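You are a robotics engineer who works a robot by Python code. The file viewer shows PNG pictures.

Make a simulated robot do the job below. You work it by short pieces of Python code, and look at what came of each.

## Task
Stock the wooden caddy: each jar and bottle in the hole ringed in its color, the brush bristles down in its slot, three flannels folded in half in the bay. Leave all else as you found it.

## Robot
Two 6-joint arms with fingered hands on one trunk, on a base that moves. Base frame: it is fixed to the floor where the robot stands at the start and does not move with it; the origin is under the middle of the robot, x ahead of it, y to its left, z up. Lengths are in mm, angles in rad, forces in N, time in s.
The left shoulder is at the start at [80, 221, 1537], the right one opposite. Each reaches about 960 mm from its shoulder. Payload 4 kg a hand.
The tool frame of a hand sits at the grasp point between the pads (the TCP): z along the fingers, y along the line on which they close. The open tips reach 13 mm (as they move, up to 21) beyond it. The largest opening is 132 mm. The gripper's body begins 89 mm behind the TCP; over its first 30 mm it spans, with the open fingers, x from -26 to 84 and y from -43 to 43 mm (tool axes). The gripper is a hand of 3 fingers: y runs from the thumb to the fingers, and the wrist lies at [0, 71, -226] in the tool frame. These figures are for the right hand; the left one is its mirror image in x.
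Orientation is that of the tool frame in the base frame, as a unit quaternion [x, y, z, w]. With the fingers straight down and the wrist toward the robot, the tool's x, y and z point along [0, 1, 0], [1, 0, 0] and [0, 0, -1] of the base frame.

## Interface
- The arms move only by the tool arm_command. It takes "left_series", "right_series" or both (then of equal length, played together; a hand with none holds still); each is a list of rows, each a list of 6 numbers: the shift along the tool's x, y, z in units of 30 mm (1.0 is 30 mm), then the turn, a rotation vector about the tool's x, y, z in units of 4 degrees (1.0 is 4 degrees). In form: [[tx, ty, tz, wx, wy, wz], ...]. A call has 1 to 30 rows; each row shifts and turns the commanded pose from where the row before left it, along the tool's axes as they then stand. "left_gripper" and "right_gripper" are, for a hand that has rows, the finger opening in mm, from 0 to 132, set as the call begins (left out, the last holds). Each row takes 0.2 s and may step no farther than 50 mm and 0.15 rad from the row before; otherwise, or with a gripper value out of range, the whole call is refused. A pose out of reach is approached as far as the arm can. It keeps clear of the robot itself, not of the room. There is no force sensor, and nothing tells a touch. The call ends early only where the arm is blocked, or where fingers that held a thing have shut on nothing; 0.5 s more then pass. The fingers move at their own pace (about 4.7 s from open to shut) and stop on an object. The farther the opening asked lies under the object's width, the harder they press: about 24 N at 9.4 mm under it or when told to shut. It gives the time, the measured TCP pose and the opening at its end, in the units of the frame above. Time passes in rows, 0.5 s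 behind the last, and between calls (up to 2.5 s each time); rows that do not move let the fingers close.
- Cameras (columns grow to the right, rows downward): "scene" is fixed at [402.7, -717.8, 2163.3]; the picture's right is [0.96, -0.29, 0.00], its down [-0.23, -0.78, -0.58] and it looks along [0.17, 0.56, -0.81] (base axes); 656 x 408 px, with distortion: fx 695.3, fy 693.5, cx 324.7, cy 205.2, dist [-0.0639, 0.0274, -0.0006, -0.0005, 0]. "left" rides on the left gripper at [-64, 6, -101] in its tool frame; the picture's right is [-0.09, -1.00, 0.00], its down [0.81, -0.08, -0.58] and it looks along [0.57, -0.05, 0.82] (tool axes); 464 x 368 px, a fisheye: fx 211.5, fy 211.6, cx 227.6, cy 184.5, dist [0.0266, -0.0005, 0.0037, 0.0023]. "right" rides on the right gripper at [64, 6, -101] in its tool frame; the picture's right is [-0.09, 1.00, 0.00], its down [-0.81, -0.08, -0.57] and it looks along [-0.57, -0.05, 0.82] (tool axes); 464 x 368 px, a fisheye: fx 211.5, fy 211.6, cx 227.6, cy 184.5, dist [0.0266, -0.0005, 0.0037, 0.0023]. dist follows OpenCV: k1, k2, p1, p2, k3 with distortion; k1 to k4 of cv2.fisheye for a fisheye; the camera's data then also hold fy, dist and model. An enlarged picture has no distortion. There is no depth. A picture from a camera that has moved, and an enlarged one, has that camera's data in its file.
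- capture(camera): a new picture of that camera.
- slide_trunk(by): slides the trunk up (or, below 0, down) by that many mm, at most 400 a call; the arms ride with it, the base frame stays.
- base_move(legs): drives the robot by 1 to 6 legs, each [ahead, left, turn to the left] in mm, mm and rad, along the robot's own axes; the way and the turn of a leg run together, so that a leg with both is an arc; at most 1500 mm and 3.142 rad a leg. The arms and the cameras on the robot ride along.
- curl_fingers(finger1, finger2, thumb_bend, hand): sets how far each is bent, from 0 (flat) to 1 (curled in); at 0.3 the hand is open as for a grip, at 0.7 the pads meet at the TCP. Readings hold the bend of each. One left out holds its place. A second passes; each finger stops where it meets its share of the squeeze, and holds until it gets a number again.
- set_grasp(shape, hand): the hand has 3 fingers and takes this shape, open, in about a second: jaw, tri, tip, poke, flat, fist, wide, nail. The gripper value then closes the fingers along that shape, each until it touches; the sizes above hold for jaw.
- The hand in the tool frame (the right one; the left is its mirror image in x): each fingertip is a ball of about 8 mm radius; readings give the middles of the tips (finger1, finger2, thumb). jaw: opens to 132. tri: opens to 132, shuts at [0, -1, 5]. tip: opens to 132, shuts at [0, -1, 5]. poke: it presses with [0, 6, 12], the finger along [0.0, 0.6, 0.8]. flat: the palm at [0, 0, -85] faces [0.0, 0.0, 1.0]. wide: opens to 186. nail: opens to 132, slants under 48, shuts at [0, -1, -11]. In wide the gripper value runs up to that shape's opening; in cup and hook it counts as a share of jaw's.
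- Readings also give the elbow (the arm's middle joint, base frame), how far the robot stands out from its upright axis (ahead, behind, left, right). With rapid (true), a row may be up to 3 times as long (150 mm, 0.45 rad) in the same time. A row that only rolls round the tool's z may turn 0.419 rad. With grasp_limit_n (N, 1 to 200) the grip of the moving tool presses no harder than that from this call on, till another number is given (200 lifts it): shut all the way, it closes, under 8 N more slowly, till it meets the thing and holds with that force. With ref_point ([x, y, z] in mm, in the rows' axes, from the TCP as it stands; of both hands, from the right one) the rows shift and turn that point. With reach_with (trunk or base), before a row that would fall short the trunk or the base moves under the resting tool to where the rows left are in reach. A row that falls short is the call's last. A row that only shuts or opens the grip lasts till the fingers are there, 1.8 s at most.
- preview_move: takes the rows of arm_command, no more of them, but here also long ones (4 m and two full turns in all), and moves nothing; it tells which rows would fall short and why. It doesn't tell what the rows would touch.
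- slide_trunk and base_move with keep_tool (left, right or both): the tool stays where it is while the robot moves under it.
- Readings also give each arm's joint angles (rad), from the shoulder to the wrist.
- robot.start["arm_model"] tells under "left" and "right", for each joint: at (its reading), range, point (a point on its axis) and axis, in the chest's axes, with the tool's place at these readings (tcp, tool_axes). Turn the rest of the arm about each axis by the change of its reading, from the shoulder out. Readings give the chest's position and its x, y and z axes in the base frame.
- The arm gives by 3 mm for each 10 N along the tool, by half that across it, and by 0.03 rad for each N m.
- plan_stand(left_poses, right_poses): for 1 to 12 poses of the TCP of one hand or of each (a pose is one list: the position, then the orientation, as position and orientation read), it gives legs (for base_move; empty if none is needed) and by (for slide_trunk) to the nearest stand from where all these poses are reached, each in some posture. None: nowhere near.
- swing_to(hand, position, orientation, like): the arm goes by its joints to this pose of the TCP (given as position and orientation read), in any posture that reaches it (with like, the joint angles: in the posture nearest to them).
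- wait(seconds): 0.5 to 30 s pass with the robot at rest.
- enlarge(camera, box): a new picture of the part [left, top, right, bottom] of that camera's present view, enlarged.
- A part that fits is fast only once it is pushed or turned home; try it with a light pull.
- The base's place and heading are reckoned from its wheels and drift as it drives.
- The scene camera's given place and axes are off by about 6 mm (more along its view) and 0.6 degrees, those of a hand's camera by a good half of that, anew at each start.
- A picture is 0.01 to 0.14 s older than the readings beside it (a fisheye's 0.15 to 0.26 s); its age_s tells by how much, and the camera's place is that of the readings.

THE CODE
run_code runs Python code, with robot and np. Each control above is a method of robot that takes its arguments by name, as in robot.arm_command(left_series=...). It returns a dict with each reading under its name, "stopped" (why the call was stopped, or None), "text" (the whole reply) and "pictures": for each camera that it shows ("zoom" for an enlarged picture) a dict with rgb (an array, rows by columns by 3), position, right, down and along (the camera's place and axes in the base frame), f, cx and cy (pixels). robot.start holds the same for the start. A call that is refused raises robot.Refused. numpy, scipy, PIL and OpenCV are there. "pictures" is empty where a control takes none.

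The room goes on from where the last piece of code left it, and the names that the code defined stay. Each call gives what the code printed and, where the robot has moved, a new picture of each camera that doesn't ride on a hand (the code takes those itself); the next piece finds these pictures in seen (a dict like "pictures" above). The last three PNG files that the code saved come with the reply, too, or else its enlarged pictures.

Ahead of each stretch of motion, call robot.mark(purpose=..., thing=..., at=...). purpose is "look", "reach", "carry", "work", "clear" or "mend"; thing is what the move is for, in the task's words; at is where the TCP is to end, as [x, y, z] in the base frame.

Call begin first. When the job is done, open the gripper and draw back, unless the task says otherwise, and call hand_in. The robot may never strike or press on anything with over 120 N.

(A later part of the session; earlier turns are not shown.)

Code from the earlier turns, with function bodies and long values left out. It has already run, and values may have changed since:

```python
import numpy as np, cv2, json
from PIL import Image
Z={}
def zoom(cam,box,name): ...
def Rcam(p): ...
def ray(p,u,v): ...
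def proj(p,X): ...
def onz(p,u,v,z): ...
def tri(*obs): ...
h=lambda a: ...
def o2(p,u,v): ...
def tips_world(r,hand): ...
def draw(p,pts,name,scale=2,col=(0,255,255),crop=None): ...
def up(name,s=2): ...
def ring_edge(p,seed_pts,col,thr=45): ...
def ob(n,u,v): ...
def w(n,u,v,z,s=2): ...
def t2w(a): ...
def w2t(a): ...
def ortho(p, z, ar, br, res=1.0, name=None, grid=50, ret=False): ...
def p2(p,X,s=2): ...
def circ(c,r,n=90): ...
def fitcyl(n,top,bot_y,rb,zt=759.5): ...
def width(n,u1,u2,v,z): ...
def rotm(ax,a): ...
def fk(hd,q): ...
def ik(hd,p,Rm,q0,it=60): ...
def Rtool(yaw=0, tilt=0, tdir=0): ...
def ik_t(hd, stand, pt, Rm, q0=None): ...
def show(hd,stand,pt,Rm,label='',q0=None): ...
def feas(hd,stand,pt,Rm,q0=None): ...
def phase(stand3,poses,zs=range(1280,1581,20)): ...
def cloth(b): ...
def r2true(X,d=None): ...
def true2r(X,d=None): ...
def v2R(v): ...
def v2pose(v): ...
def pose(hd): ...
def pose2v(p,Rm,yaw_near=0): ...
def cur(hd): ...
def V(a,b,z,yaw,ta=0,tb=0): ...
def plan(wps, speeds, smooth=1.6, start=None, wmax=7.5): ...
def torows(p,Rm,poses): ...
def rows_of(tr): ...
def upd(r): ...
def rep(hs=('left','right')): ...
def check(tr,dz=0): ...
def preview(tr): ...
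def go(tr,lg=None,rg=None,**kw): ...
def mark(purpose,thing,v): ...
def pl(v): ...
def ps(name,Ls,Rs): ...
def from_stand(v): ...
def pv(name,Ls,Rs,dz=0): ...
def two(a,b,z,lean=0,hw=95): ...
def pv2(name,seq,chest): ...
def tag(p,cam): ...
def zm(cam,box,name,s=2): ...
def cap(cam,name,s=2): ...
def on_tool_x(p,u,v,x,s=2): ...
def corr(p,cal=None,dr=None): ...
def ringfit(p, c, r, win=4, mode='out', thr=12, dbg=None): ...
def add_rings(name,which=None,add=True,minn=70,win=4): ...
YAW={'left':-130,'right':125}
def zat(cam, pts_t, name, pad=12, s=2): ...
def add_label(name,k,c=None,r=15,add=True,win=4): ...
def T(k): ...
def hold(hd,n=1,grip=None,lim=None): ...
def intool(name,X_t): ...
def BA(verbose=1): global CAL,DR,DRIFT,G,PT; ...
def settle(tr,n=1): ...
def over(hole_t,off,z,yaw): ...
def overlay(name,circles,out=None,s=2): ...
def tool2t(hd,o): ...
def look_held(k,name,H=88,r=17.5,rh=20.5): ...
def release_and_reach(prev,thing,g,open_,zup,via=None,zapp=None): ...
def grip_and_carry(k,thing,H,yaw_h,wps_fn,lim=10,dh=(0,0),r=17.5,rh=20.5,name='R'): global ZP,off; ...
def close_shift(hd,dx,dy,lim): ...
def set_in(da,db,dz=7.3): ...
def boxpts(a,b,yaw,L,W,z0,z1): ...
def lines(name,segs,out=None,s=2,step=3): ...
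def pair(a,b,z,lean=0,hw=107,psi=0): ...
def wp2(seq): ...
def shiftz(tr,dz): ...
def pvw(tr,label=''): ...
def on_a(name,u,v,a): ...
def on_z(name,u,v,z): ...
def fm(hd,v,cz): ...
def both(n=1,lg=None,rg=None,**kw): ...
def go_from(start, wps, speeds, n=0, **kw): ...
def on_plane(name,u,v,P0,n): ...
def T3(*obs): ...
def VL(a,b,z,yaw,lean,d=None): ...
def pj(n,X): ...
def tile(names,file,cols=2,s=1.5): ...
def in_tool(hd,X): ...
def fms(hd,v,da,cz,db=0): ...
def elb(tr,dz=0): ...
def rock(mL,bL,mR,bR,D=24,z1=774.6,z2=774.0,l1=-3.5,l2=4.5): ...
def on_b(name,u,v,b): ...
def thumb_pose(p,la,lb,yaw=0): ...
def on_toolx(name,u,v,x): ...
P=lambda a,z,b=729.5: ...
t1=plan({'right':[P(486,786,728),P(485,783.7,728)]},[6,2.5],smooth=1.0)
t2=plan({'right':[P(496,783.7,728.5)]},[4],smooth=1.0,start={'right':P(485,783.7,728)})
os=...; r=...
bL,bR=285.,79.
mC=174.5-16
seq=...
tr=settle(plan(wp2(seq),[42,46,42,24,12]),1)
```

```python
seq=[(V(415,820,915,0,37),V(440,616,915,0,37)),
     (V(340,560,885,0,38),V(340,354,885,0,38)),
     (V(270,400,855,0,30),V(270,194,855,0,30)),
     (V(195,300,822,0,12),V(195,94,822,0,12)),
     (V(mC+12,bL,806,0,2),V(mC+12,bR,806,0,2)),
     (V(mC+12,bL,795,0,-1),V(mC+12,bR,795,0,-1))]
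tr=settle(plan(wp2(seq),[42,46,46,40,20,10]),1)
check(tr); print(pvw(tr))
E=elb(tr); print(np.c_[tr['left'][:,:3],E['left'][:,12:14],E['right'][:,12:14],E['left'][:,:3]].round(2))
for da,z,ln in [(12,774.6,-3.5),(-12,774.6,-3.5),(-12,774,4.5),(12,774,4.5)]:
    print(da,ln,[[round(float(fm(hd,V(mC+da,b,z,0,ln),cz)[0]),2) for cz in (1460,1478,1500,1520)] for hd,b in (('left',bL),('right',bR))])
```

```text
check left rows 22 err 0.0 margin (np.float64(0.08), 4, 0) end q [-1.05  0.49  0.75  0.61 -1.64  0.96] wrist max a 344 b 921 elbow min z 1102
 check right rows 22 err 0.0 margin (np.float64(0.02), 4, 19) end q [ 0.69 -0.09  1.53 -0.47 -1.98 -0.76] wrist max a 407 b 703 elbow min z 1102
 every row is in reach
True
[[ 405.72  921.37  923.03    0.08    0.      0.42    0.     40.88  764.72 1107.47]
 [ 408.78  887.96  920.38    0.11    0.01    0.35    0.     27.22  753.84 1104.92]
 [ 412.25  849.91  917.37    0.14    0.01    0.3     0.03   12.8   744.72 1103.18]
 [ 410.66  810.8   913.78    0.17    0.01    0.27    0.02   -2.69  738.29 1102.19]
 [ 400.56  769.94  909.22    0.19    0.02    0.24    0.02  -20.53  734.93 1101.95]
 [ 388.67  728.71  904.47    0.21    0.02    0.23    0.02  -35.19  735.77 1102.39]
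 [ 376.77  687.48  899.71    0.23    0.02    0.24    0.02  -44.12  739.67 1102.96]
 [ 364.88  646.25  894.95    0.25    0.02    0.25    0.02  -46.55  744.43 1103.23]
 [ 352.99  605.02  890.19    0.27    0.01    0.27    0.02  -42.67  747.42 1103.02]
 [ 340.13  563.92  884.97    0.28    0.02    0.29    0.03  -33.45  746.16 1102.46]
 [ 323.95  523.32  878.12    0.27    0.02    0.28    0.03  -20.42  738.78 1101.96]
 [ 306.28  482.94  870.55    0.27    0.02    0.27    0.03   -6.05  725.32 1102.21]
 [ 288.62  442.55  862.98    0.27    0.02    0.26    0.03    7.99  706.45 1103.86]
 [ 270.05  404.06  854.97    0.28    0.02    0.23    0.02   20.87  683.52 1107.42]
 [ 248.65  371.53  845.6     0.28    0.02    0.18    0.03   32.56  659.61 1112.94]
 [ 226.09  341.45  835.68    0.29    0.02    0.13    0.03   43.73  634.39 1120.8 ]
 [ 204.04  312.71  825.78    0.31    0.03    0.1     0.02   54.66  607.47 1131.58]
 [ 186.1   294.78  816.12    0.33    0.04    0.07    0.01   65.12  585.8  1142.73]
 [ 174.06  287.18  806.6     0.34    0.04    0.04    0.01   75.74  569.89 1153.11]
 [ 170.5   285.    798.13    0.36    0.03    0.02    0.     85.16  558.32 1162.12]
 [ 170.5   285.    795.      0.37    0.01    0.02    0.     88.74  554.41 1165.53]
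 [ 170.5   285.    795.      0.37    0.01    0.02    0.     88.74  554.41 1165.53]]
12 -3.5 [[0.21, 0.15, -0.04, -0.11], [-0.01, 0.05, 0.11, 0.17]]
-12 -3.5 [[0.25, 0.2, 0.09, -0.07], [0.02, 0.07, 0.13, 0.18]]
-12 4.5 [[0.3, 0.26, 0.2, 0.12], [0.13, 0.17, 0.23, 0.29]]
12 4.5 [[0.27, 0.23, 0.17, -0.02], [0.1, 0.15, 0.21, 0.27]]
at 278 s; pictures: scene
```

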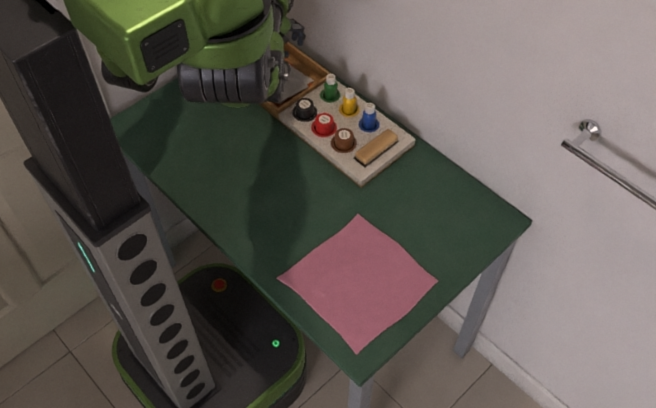

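```python
seq[-1]=(V(mC+12,bL,795,0,0),V(mC+12,bR,795,0,0)); seq[-2]=(V(mC+12,bL,806,0,3),V(mC+12,bR,806,0,3))
tr=settle(plan(wp2(seq),[42,46,46,40,20,10]),1)
if pvw(tr):
    mark('reach','pink flannel',tr['right'][-1])
    r=go(tr,lg=38,rg=38); print(r['stopped']); rep()
    cap('left','L94',0); cap('right','R94',0); tile(['L94','R94'],'t94.png')
    ortho(Z['L94'],762,(20,330),(170,340),0.45,'oL.png',20); ortho(Z['R94'],762,(20,330),(25,195),0.45,'oR.png',20)
    im=np.hstack([np.array(Image.open('oL.png')),np.array(Image.open('oR.png'))]); Image.fromarray(im).save('o94.png')
    os.remove('oL.png'); os.remove('oR.png')
```

```text
every row is in reach
  miss left [-1.   1.4 -1.9 -0.1  0.2  0.3]
  miss right [ 1.9  0.5 -0.2  0.1  0.1  0.2]
None
left [169.5 286.4 793.1  -0.1   0.2   0.3] grip 37.8 q [-1.06  0.46  0.81  0.59 -1.64  0.98] tips [[-11.7, 27.0, 4.8], [12.4, 26.4, 6.1], [0.2, -27.6, 4.1]]
right [172.4  79.5 794.8   0.1   0.1   0.2] grip 38.1 q [ 0.69 -0.11  1.55 -0.46 -1.97 -0.76] tips [[12.0, 27.0, 4.0], [-12.5, 27.3, 5.0], [0.6, -28.1, 3.8]]
chest z 1478.6 t 283.1
at 283 s; pictures: scene, t94.png, o94.png
```

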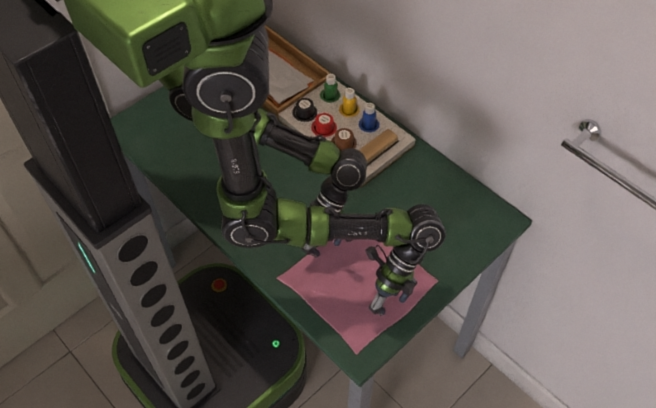

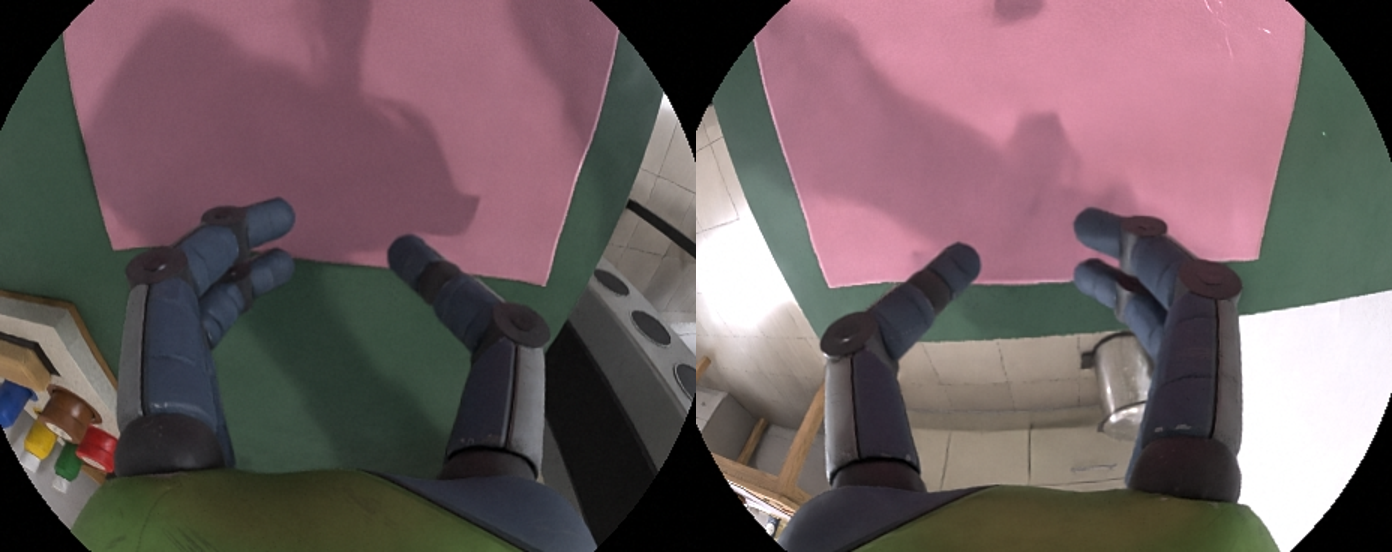

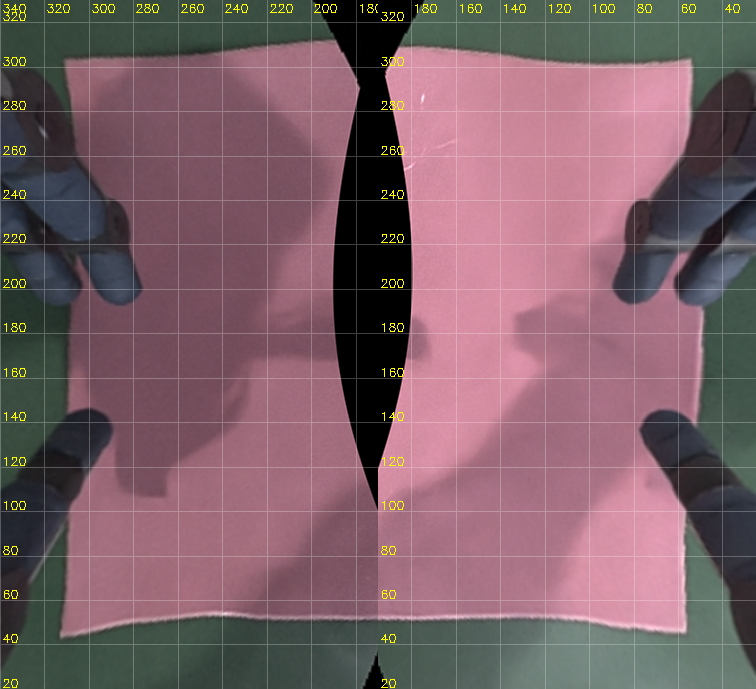

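```python
bL,bR=283.5,77.; mC=159.
tr=rock(mC,bL,mC,bR); check(tr)
if pvw(tr):
    mark('work','pink flannel',tr['right'][-1])
    r=go(tr); print(r['stopped']); rep()
    cap('left','L95',0); cap('right','R95',0); tile(['L95','R95'],'t95.png')
    ortho(Z['L95'],762,(20,330),(170,340),0.45,'oL.png',20); ortho(Z['R95'],762,(20,330),(25,195),0.45,'oR.png',20)
    im=np.hstack([np.array(Image.open('oL.png')),np.array(Image.open('oR.png'))]); Image.fromarray(im).save('o95.png')
    os.remove('oL.png'); os.remove('oR.png')
    zat('scene',[[30,40,760],[30,325,760],[320,325,760],[320,40,760]],'z95',pad=8)
```

```text
check left rows 21 err 0.0 margin (np.float64(0.38), 4, 0) end q [-1.08  0.47  0.74  0.54 -1.54  0.97] wrist max a 255 b 563 elbow min z 1152
 check right rows 21 err 0.0 margin (np.float64(0.03), 4, 1) end q [ 0.73 -0.12  1.52 -0.42 -1.86 -0.75] wrist max a 255 b 309 elbow min z 1101
 every row is in reach
  miss left [-0.9 -0.3  3.  -0.4 -0.5 -0.2]
  miss right [-2.2  0.4  2.5 -0.  -0.6 -0.3]
None
left [170.1 283.2 777.   -0.4   4.   -0.2] grip 38.1 q [-1.08  0.47  0.75  0.55 -1.55  0.97] tips [[-11.7, 27.0, 4.8], [12.0, 26.9, 5.1], [0.1, -29.3, 4.5]]
right [168.8  77.4 776.5  -0.    3.9  -0.3] grip 35.3 q [ 0.73 -0.13  1.53 -0.43 -1.87 -0.76] tips [[12.2, 27.0, 5.0], [-12.5, 27.3, 5.0], [-0.4, -27.0, 3.7]]
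chest z 1478.7 t 287.9
at 288 s; pictures: scene, t95.png, o95.png, z95.png
```

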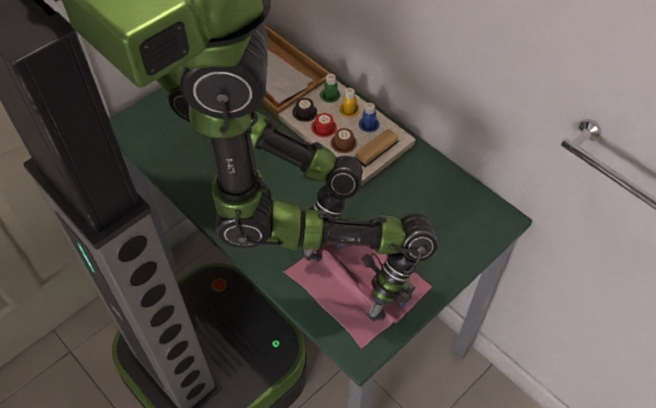

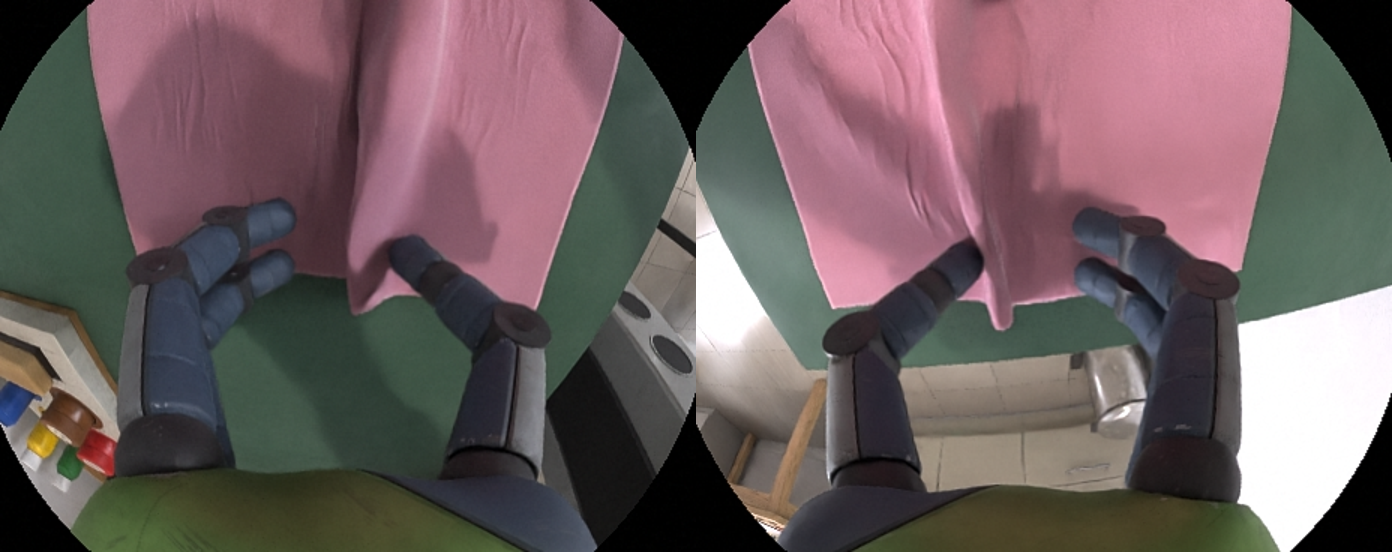

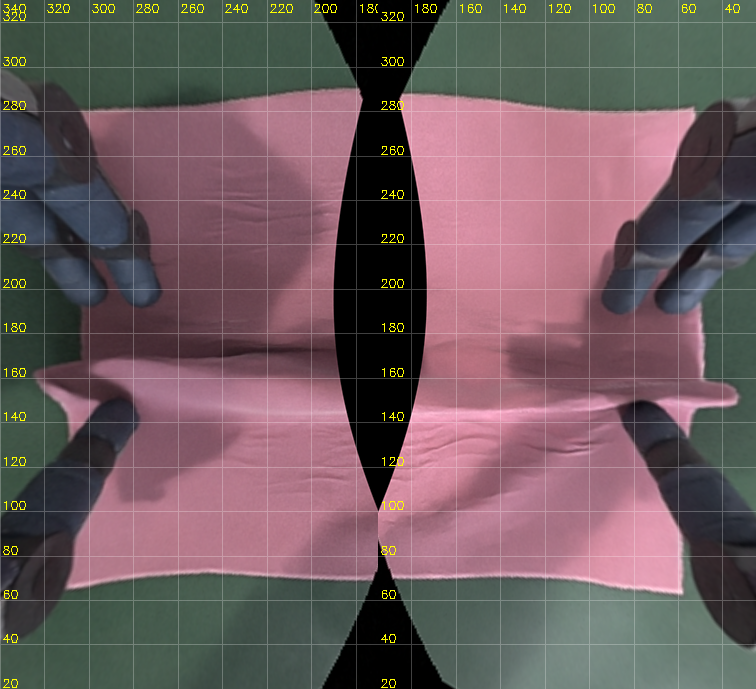

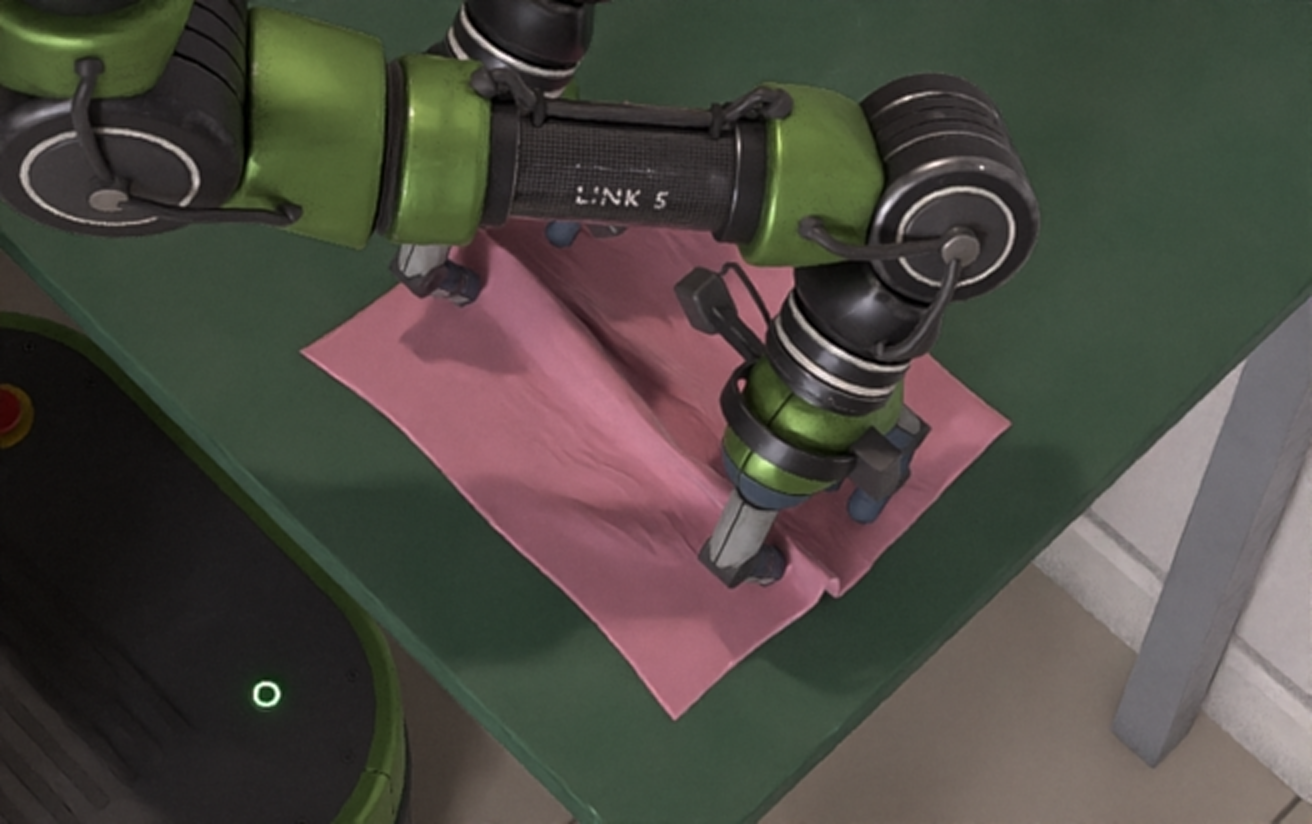

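```python
st={'left':V(mC+12,bL,774,0,4.5),'right':V(mC+12,bR,774,0,4.5)}
wps={'left':[V(mC+12-49,bL,774,0,4.5)],'right':[V(mC+12-47,bR,774,0,4.5)]}
tr=settle(plan(wps,[9],start=st),1); check(tr)
mark('mend','pink flannel',tr['right'][-1])
tr=settle(plan({'left':[V(mC+12-2,bL,774,0,4.5)]+wps['left'],'right':[V(mC+12-4,bR,774,0,4.5)]+wps['right']},[9,9],smooth=1.2),1)
if pvw(tr):
    r=go(tr); print(r['stopped']); rep()
def look(n,z=762):
    cap('left',f'L{n}',0); cap('right',f'R{n}',0); tile([f'L{n}',f'R{n}'],f't{n}.png')
    ortho(Z[f'L{n}'],z,(0,330),(170,340),0.45,'oL.png',20); ortho(Z[f'R{n}'],z,(0,330),(25,195),0.45,'oR.png',20)
    im=np.hstack([np.array(Image.open('oL.png')),np.array(Image.open('oR.png'))]); Image.fromarray(im).save(f'o{n}.png')
    os.remove('oL.png'); os.remove('oR.png')
    zat('scene',[[10,40,760],[10,325,760],[320,325,760],[320,40,760]],f'z{n}',pad=8)
look(96)
```

```text
check left rows 9 err 0.0 margin (np.float64(0.47), 4, 8) end q [-1.17  0.38  0.87  0.57 -1.54  1.06] wrist max a 221 b 572 elbow min z 1146
 check right rows 9 err 0.0 margin (np.float64(0.15), 4, 0) end q [ 0.84 -0.21  1.59 -0.46 -1.81 -0.85] wrist max a 221 b 321 elbow min z 1102
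 every row is in reach
  miss left [ 5.8 -1.9  2.8  0.2  0.2 -0.2]
  miss right [ 6.  -1.3  2.3 -0.   0.4 -0.1]
None
left [127.8 281.6 776.8   0.2   4.7  -0.2] grip 37.5 q [-1.17  0.39  0.89  0.56 -1.54  1.08] tips [[-11.7, 27.0, 4.8], [12.0, 26.9, 5.1], [0.1, -26.7, 4.2]]
right [130.   75.7 776.3  -0.    4.9  -0.1] grip 36.1 q [ 0.85 -0.21  1.6  -0.46 -1.81 -0.86] tips [[12.2, 27.0, 5.0], [-12.5, 27.3, 5.0], [0.3, -26.2, 4.5]]
chest z 1478.8 t 290.2
at 290 s; pictures: scene, t96.png, o96.png, z96.png
```

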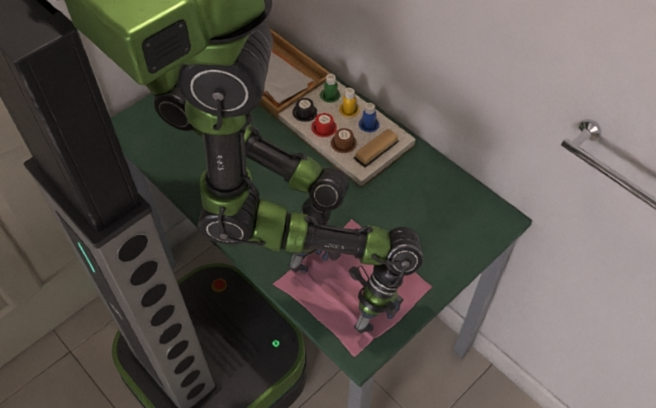

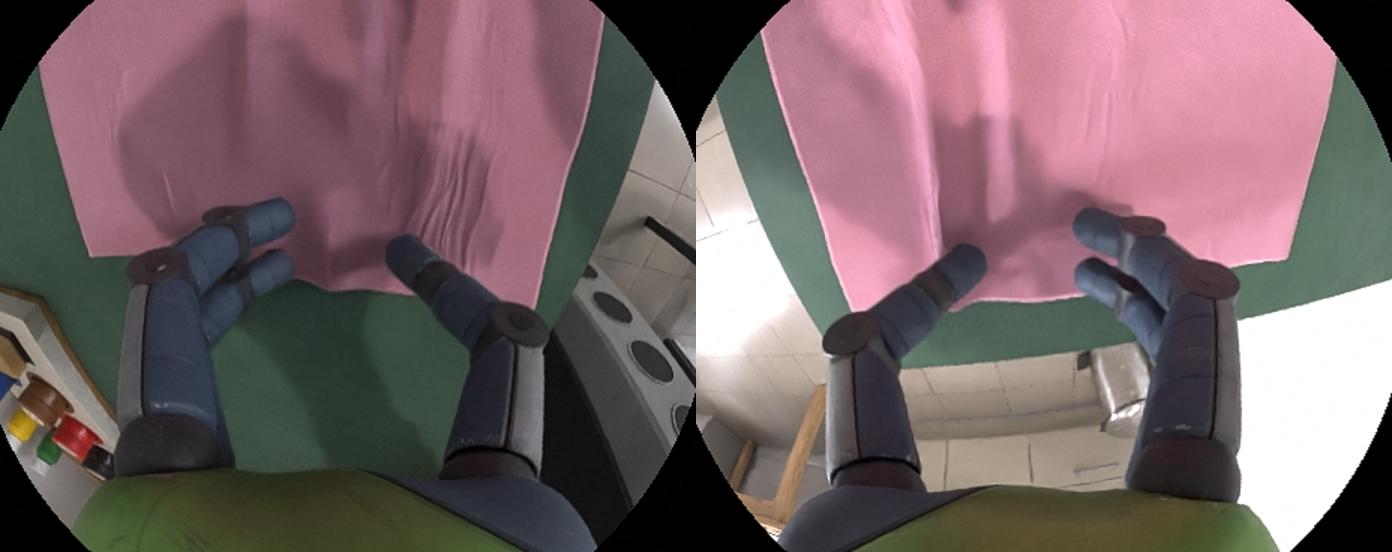

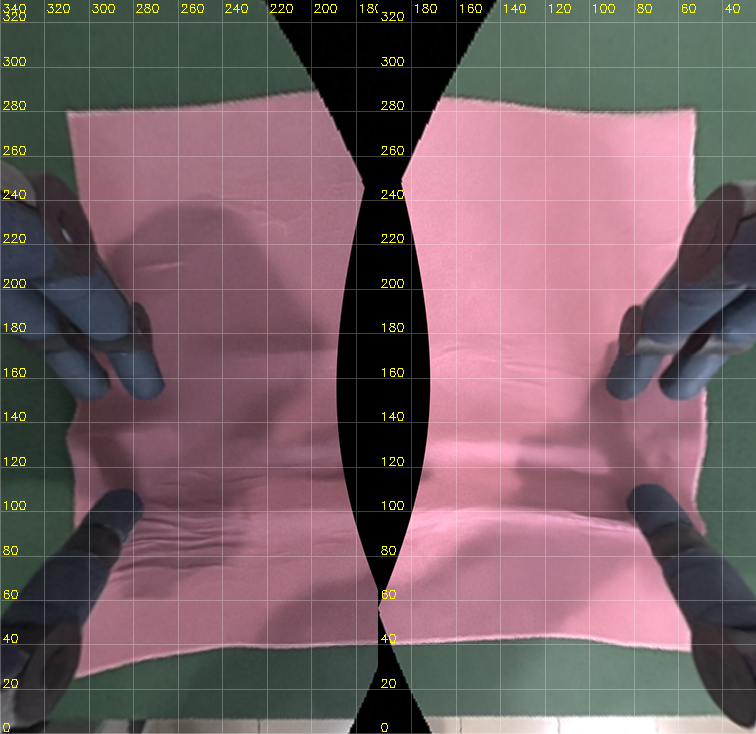

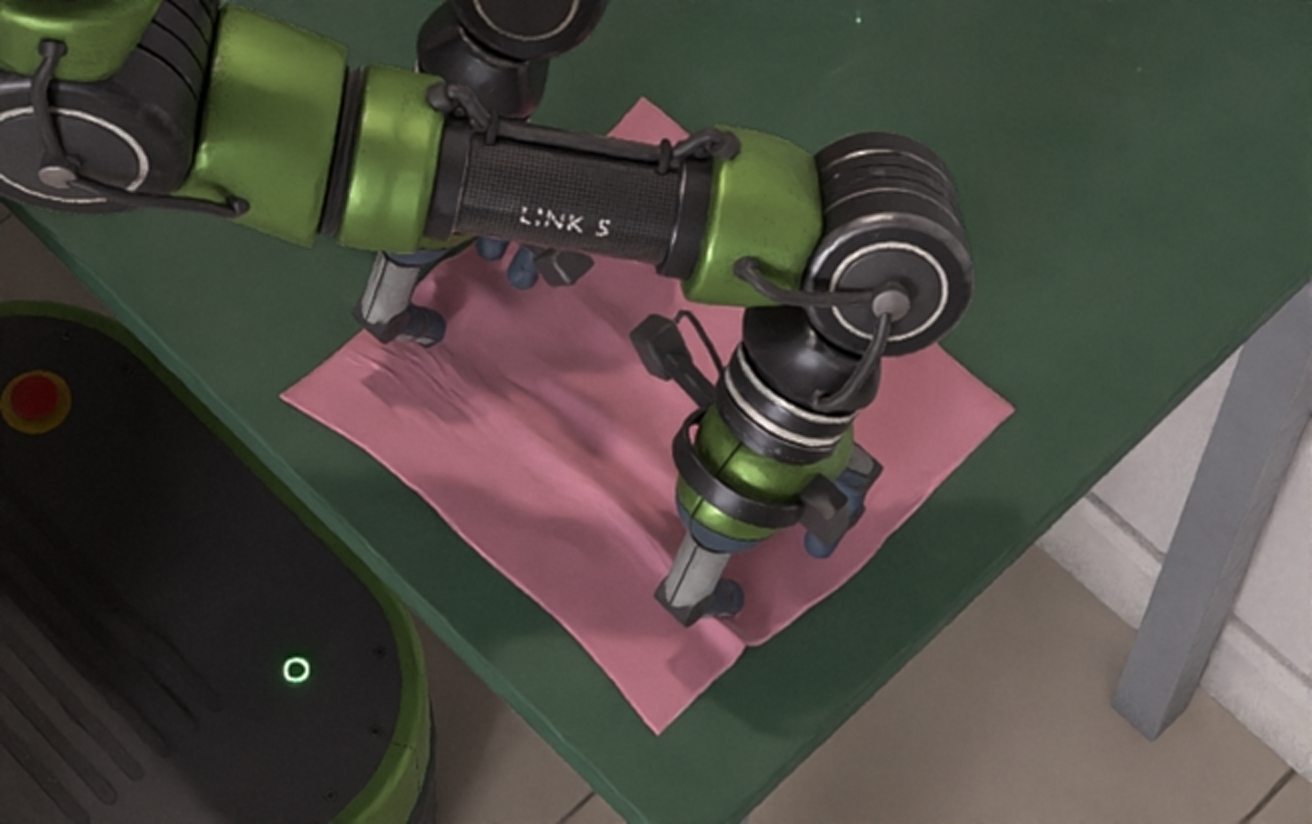

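```python
st={'left':V(122.9,283.8,771,0,4.5),'right':V(126.2,76.6,771.5,0,4.5)}
wps={'left':[V(126,283,783,0,4.5),V(140,283,788,0,4.5),V(160,283,786,0,4.5)],'right':[V(129,77,783,0,4.5),V(142,77,788,0,4.5),V(160,77,786,0,4.5)]}
mark('reach','pink flannel',wps['right'][-1])
r=go_from(st,wps,[8,12,12],n=1); print(r['stopped']); rep(); look(97)
```

```text
  miss left [-0.1  0.5  0.2  0.1  0.4  0.2]
  miss right [ 0.1 -0.2  0.3 -0.   0.6  0.2]
None
left [159.9 283.5 786.2   0.1   4.9   0.2] grip 38.1 q [-1.11  0.42  0.87  0.54 -1.58  1.03] tips [[-11.7, 27.0, 4.8], [12.0, 26.9, 5.1], [-0.1, -27.6, 4.2]]
right [160.1  76.8 786.3  -0.    5.1   0.2] grip 37.8 q [ 0.77 -0.16  1.59 -0.43 -1.87 -0.81] tips [[12.2, 27.0, 5.0], [-12.5, 27.3, 5.0], [0.0, -27.8, 3.2]]
chest z 1478.6 t 292.3
at 292 s; pictures: scene, t97.png, o97.png, z97.png
```

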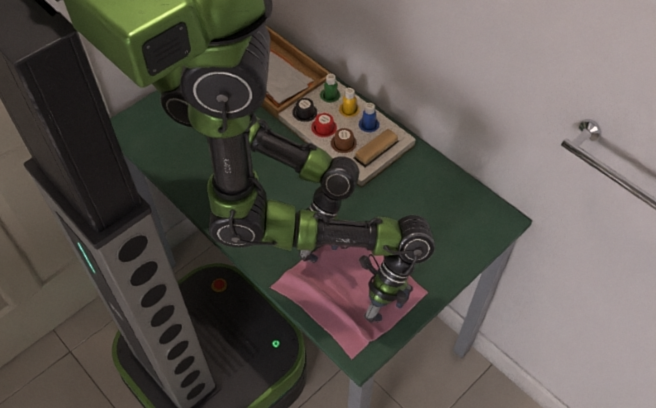

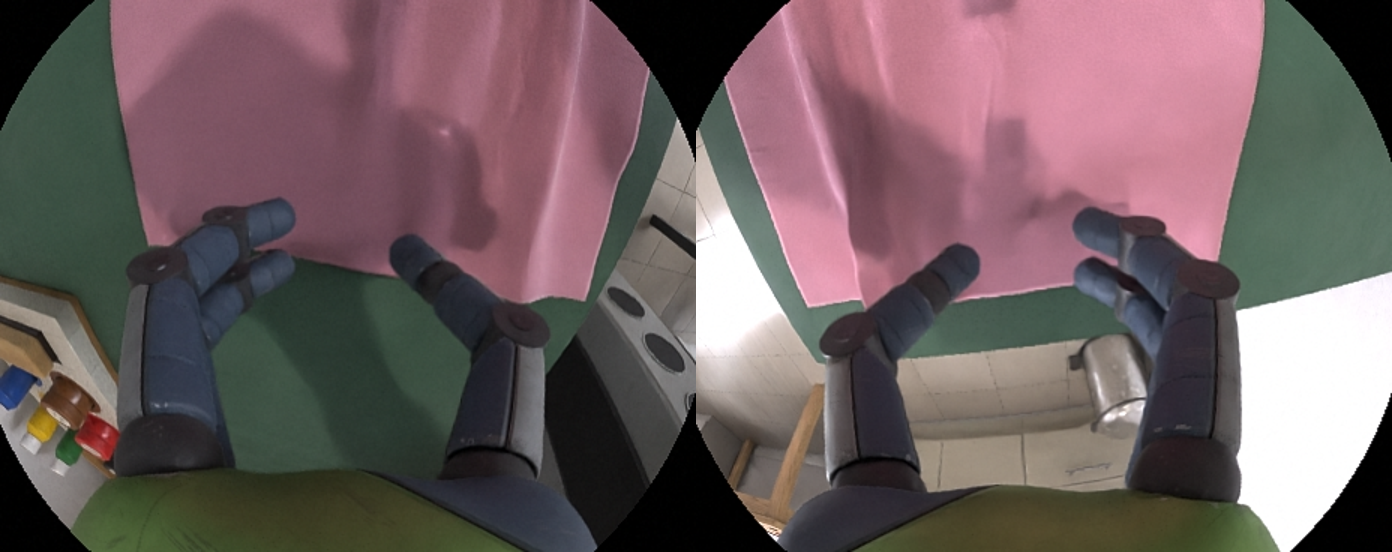

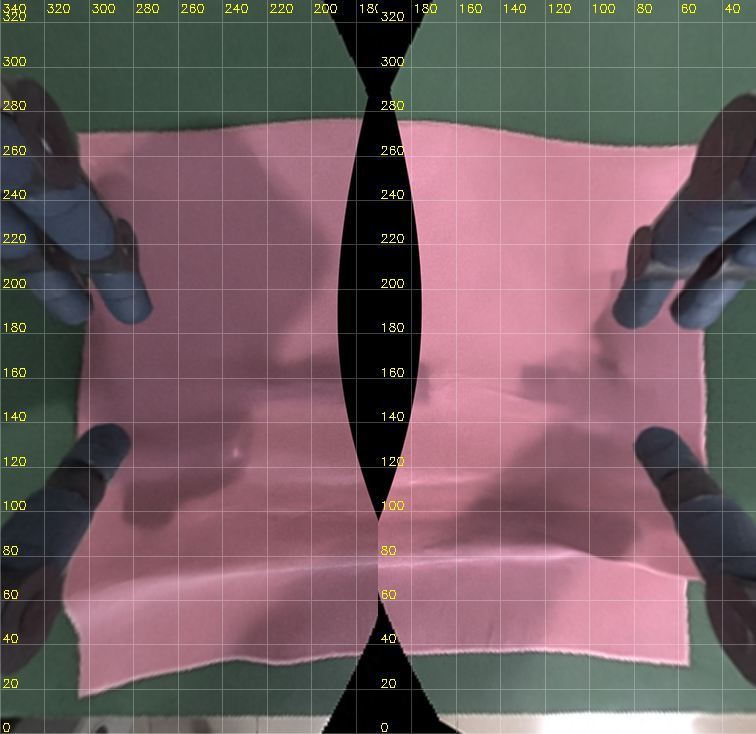

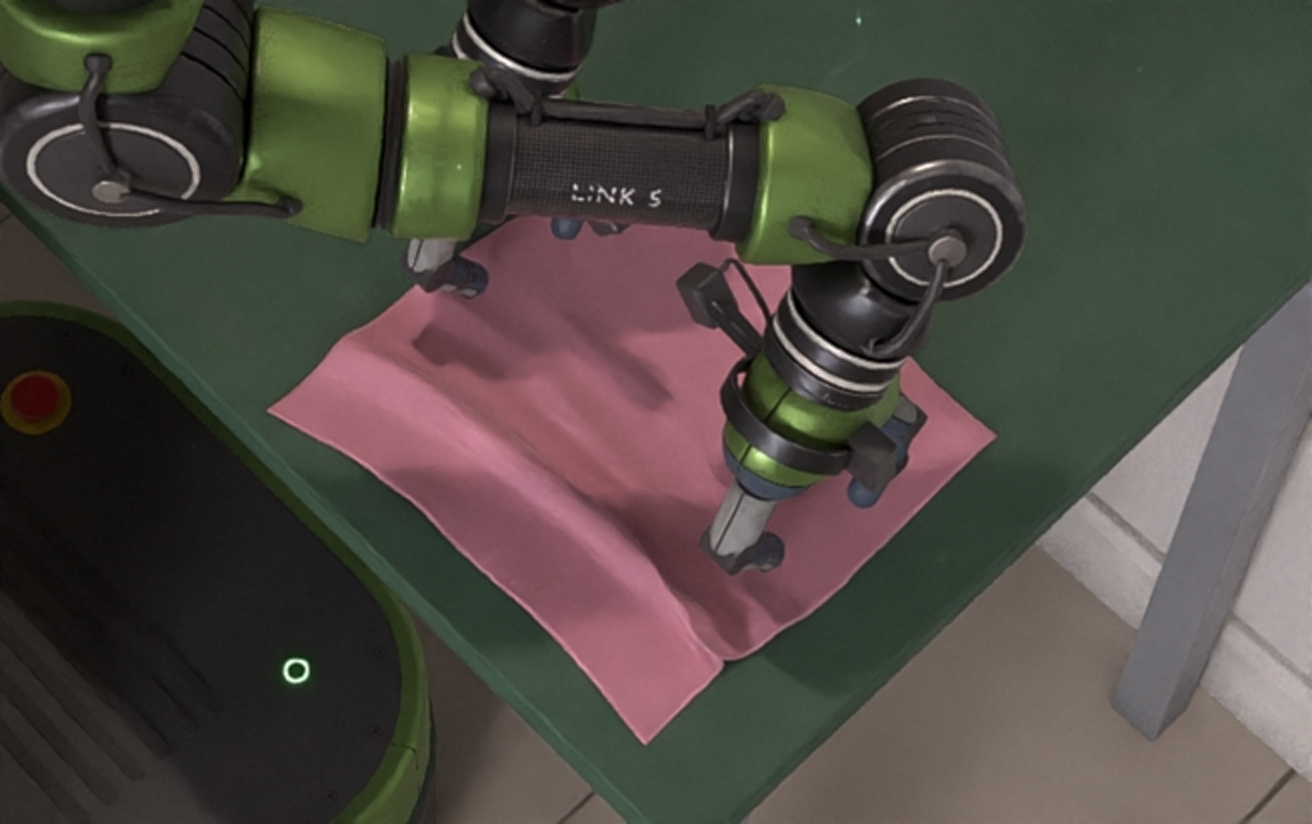

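```python
CMD={'left':V(160,283,786,0,4.5),'right':V(160,77,786,0,4.5)}
def run(segs,**kw):
    # segs: list of (list of (vL,vR), speeds, settle rows); reckoned from the commanded pose
    global CMD
    st=dict(CMD); out={'left':[],'right':[]}
    for seq,sp,n in segs:
        t=plan(wp2(seq),sp,start=st,smooth=1.0,wmax=5)
        if n: t=settle(t,n)
        for hd in out: out[hd].append(t[hd])
        st={'left':seq[-1][0],'right':seq[-1][1]}
    tr={hd:np.vstack(v) for hd,v in out.items()}
    a={hd+'_series':torows(*v2pose(CMD[hd]),[v2pose(v) for v in tr[hd]]) for hd in tr}
    r=upd(robot.arm_command(**a,**kw)); CMD=st
    for hd in tr: YAW[hd]=tr[hd][-1][3]; print('  miss',hd,(cur(hd)-tr[hd][-1]).round(1))
    print(len(tr['left']),'rows, stopped:',r['stopped']); return r
aL,aR=151.5,146.
Q=lambda da,z,ln:(V(aL+da,283,z,0,ln),V(aR+da,77,z,0,ln))
mark('work','pink flannel',Q(27,774.6,4.5)[1])
run([([Q(0,781,4.5),Q(0,774.6,4.5)],[9,5],1),([Q(27,774.6,4.5)],[7],1)]); rep(); look(98)
```

```text
miss left [-2.  -0.6  2.2 -0.  -0.   0.2]
  miss right [-1.5  0.2  1.5 -0.   0.1  0.2]
11 rows, stopped: None
left [176.5 282.4 776.8  -0.    4.5   0.2] grip 36.1 q [-1.08  0.48  0.73  0.54 -1.54  0.97] tips [[-11.7, 27.0, 4.8], [12.0, 26.9, 5.1], [0.1, -25.4, 3.8]]
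right [171.5  77.2 776.1  -0.    4.6   0.2] grip 34.2 q [ 0.74 -0.13  1.53 -0.41 -1.86 -0.76] tips [[12.2, 27.0, 5.0], [-12.5, 27.3, 5.0], [0.3, -22.7, 2.5]]
chest z 1478.5 t 295.0
at 295 s; pictures: scene, t98.png, o98.png, z98.png
```

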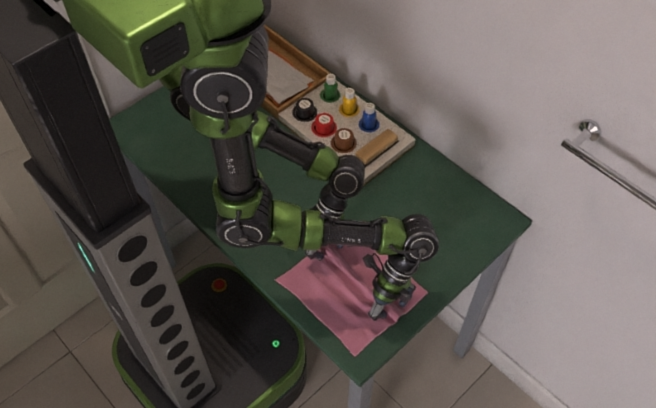

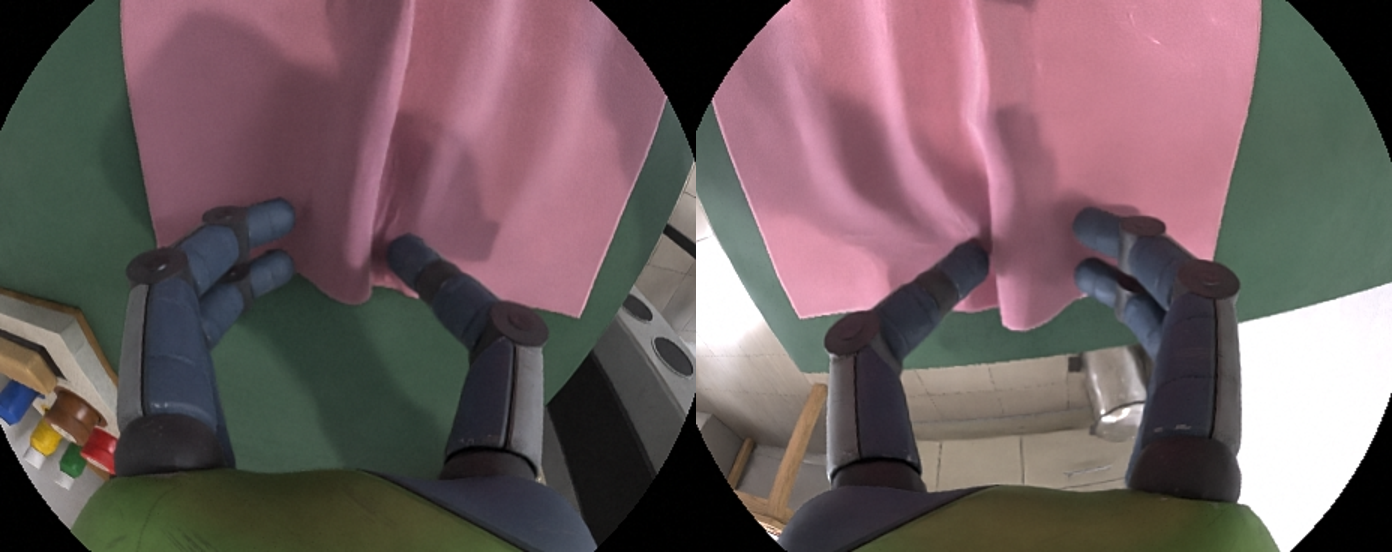

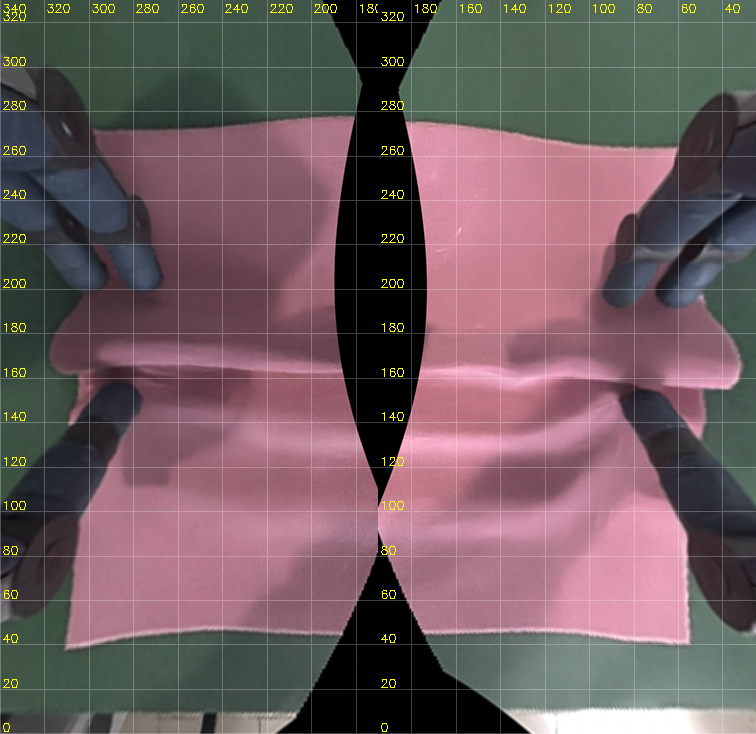

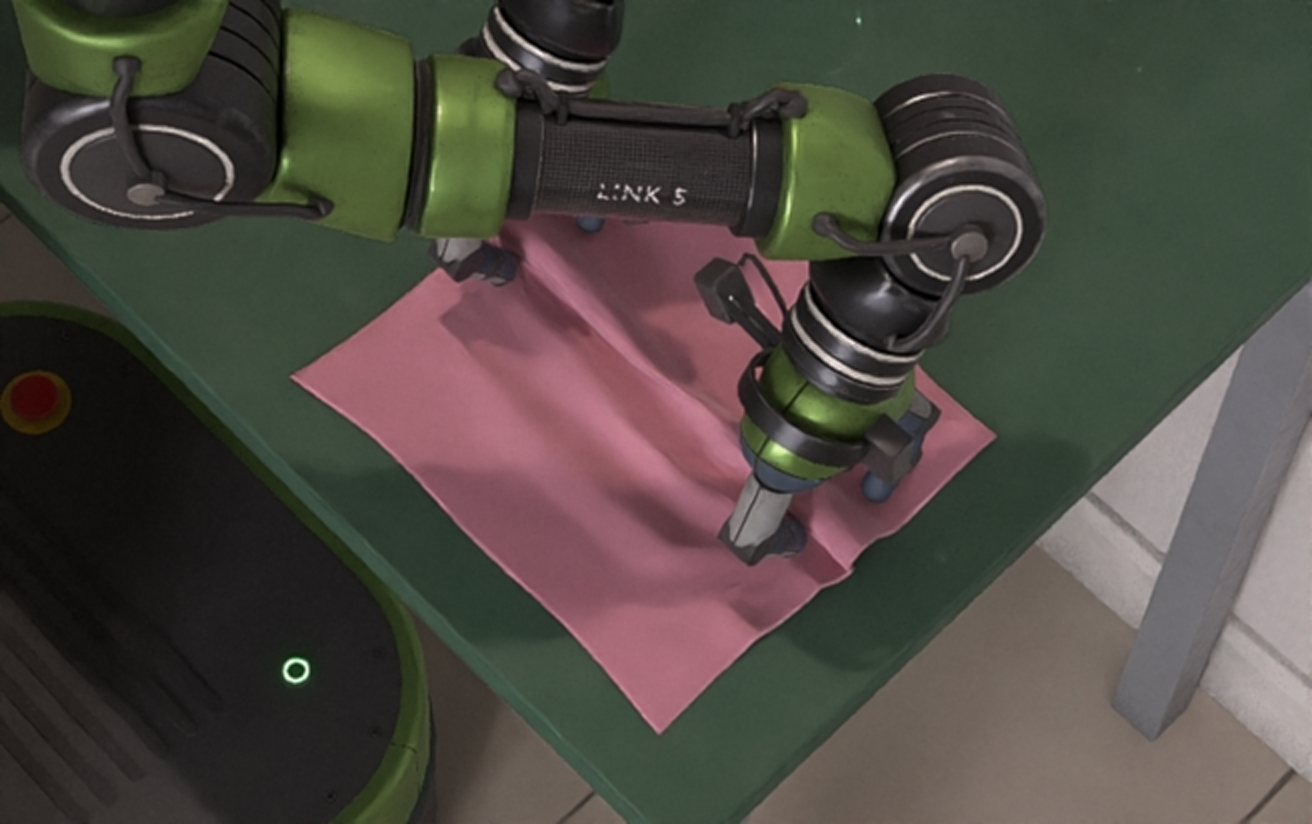

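```python
def mk(segs):
    st=dict(CMD); out={'left':[],'right':[]}
    for seq,sp,n in segs:
        t=plan(wp2(seq),sp,start=st,smooth=1.0,wmax=5)
        if n: t=settle(t,n)
        for hd in out: out[hd].append(t[hd])
        st={'left':seq[-1][0],'right':seq[-1][1]}
    return {hd:np.vstack(v) for hd,v in out.items()}
W2=lambda l,r,z,ln:(V(l,283,z,0,ln),V(r,77,z,0,ln))
segs=[([W2(176,170.5,782,5),W2(178,172,800,9),W2(232,224,801,14),W2(247,239,787,14),W2(247,239,779,14)],[8,16,24,14,5],1),
      ([W2(279,275,779,14)],[9],1),
      ([W2(277.5,273.5,788,13),W2(205,201,789,0),W2(176,172,786,-1.5)],[6,24,20],1)]
tr=mk(segs); check(tr); print(pvw(tr)); E=elb(tr); print(np.c_[tr['left'][:,[0,2,4]],E['left'][:,8],E['left'][:,12:14],E['right'][:,12:14]].round(2))
```

```text
check left rows 24 err 0.0 margin (np.float64(0.38), 2, 14) end q [-1.03  0.53  0.64  0.61 -1.6   0.91] wrist max a 295 b 570 elbow min z 1150
 check right rows 24 err 0.0 margin (np.float64(0.03), 4, 20) end q [ 0.68 -0.07  1.48 -0.47 -1.97 -0.74] wrist max a 291 b 308 elbow min z 1102
 every row is in reach
True
[[177.31 778.12   4.74   0.74   0.46   0.02   0.14   0.02]
 [176.74 788.63   6.48   0.84   0.43   0.02   0.13   0.  ]
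 [183.95 799.49   9.42   0.93   0.41   0.01   0.14   0.  ]
 [205.35 800.51  11.53   0.9    0.42   0.     0.15   0.  ]
 [226.97 800.44  13.49   0.86   0.44   0.01   0.17   0.  ]
 [239.63 793.88  14.     0.79   0.48   0.01   0.18   0.  ]
 [246.59 786.14  14.     0.71   0.52   0.02   0.2    0.  ]
 [247.   781.32  14.     0.67   0.54   0.01   0.22   0.05]
 [247.   779.    14.     0.65   0.56   0.     0.22   0.01]
 [247.   779.    14.     0.65   0.56   0.     0.22   0.01]
 [251.   779.    14.     0.63   0.56   0.     0.22   0.04]
 [259.   779.    14.     0.58   0.54   0.02   0.22   0.  ]
 [267.   779.    14.     0.53   0.49   0.03   0.22   0.  ]
 [275.   779.    14.     0.46   0.42   0.01   0.21   0.  ]
 [279.   779.    14.     0.42   0.38   0.04   0.21   0.04]
 [279.   779.    14.     0.42   0.38   0.04   0.21   0.04]
 [278.51 781.96  13.67   0.45   0.42   0.01   0.2    0.01]
 [274.74 787.2   12.57   0.51   0.47   0.     0.17   0.  ]
 [254.   788.32   8.79   0.54   0.51   0.01   0.12   0.  ]
 [230.01 788.66   4.48   0.56   0.47   0.02   0.07   0.  ]
 [206.47 788.72   0.54   0.57   0.43   0.01   0.03   0.  ]
 [185.95 787.03  -0.99   0.62   0.41   0.01   0.03   0.  ]
 [176.   786.    -1.5    0.64   0.41   0.     0.04   0.  ]
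 [176.   786.    -1.5    0.64   0.41   0.     0.04   0.  ]]
at 295 s; pictures: scene
```

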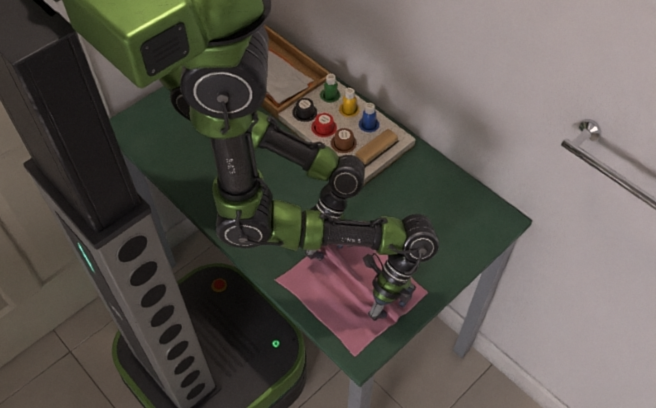

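```python
mark('mend','pink flannel',segs[-1][0][-1][1])
run(segs); rep(); look(99)
```

```text
miss left [0.5 0.4 0.5 0.  0.6 0.1]
  miss right [-0.2 -0.4  0.  -0.1  0.8  0.2]
24 rows, stopped: None
left [176.5 283.4 786.5   0.   -0.9   0.1] grip 37.5 q [-1.04  0.51  0.69  0.6  -1.61  0.94] tips [[-11.7, 27.0, 4.8], [12.0, 26.9, 5.1], [0.4, -28.4, 4.6]]
right [171.8  76.6 786.   -0.1  -0.7   0.2] grip 36.7 q [ 0.7  -0.09  1.5  -0.47 -1.96 -0.75] tips [[12.2, 27.0, 5.0], [-12.5, 27.3, 5.0], [0.8, -28.5, 4.1]]
chest z 1478.6 t 300.1
at 300 s; pictures: scene, t99.png, o99.png, z99.png
```

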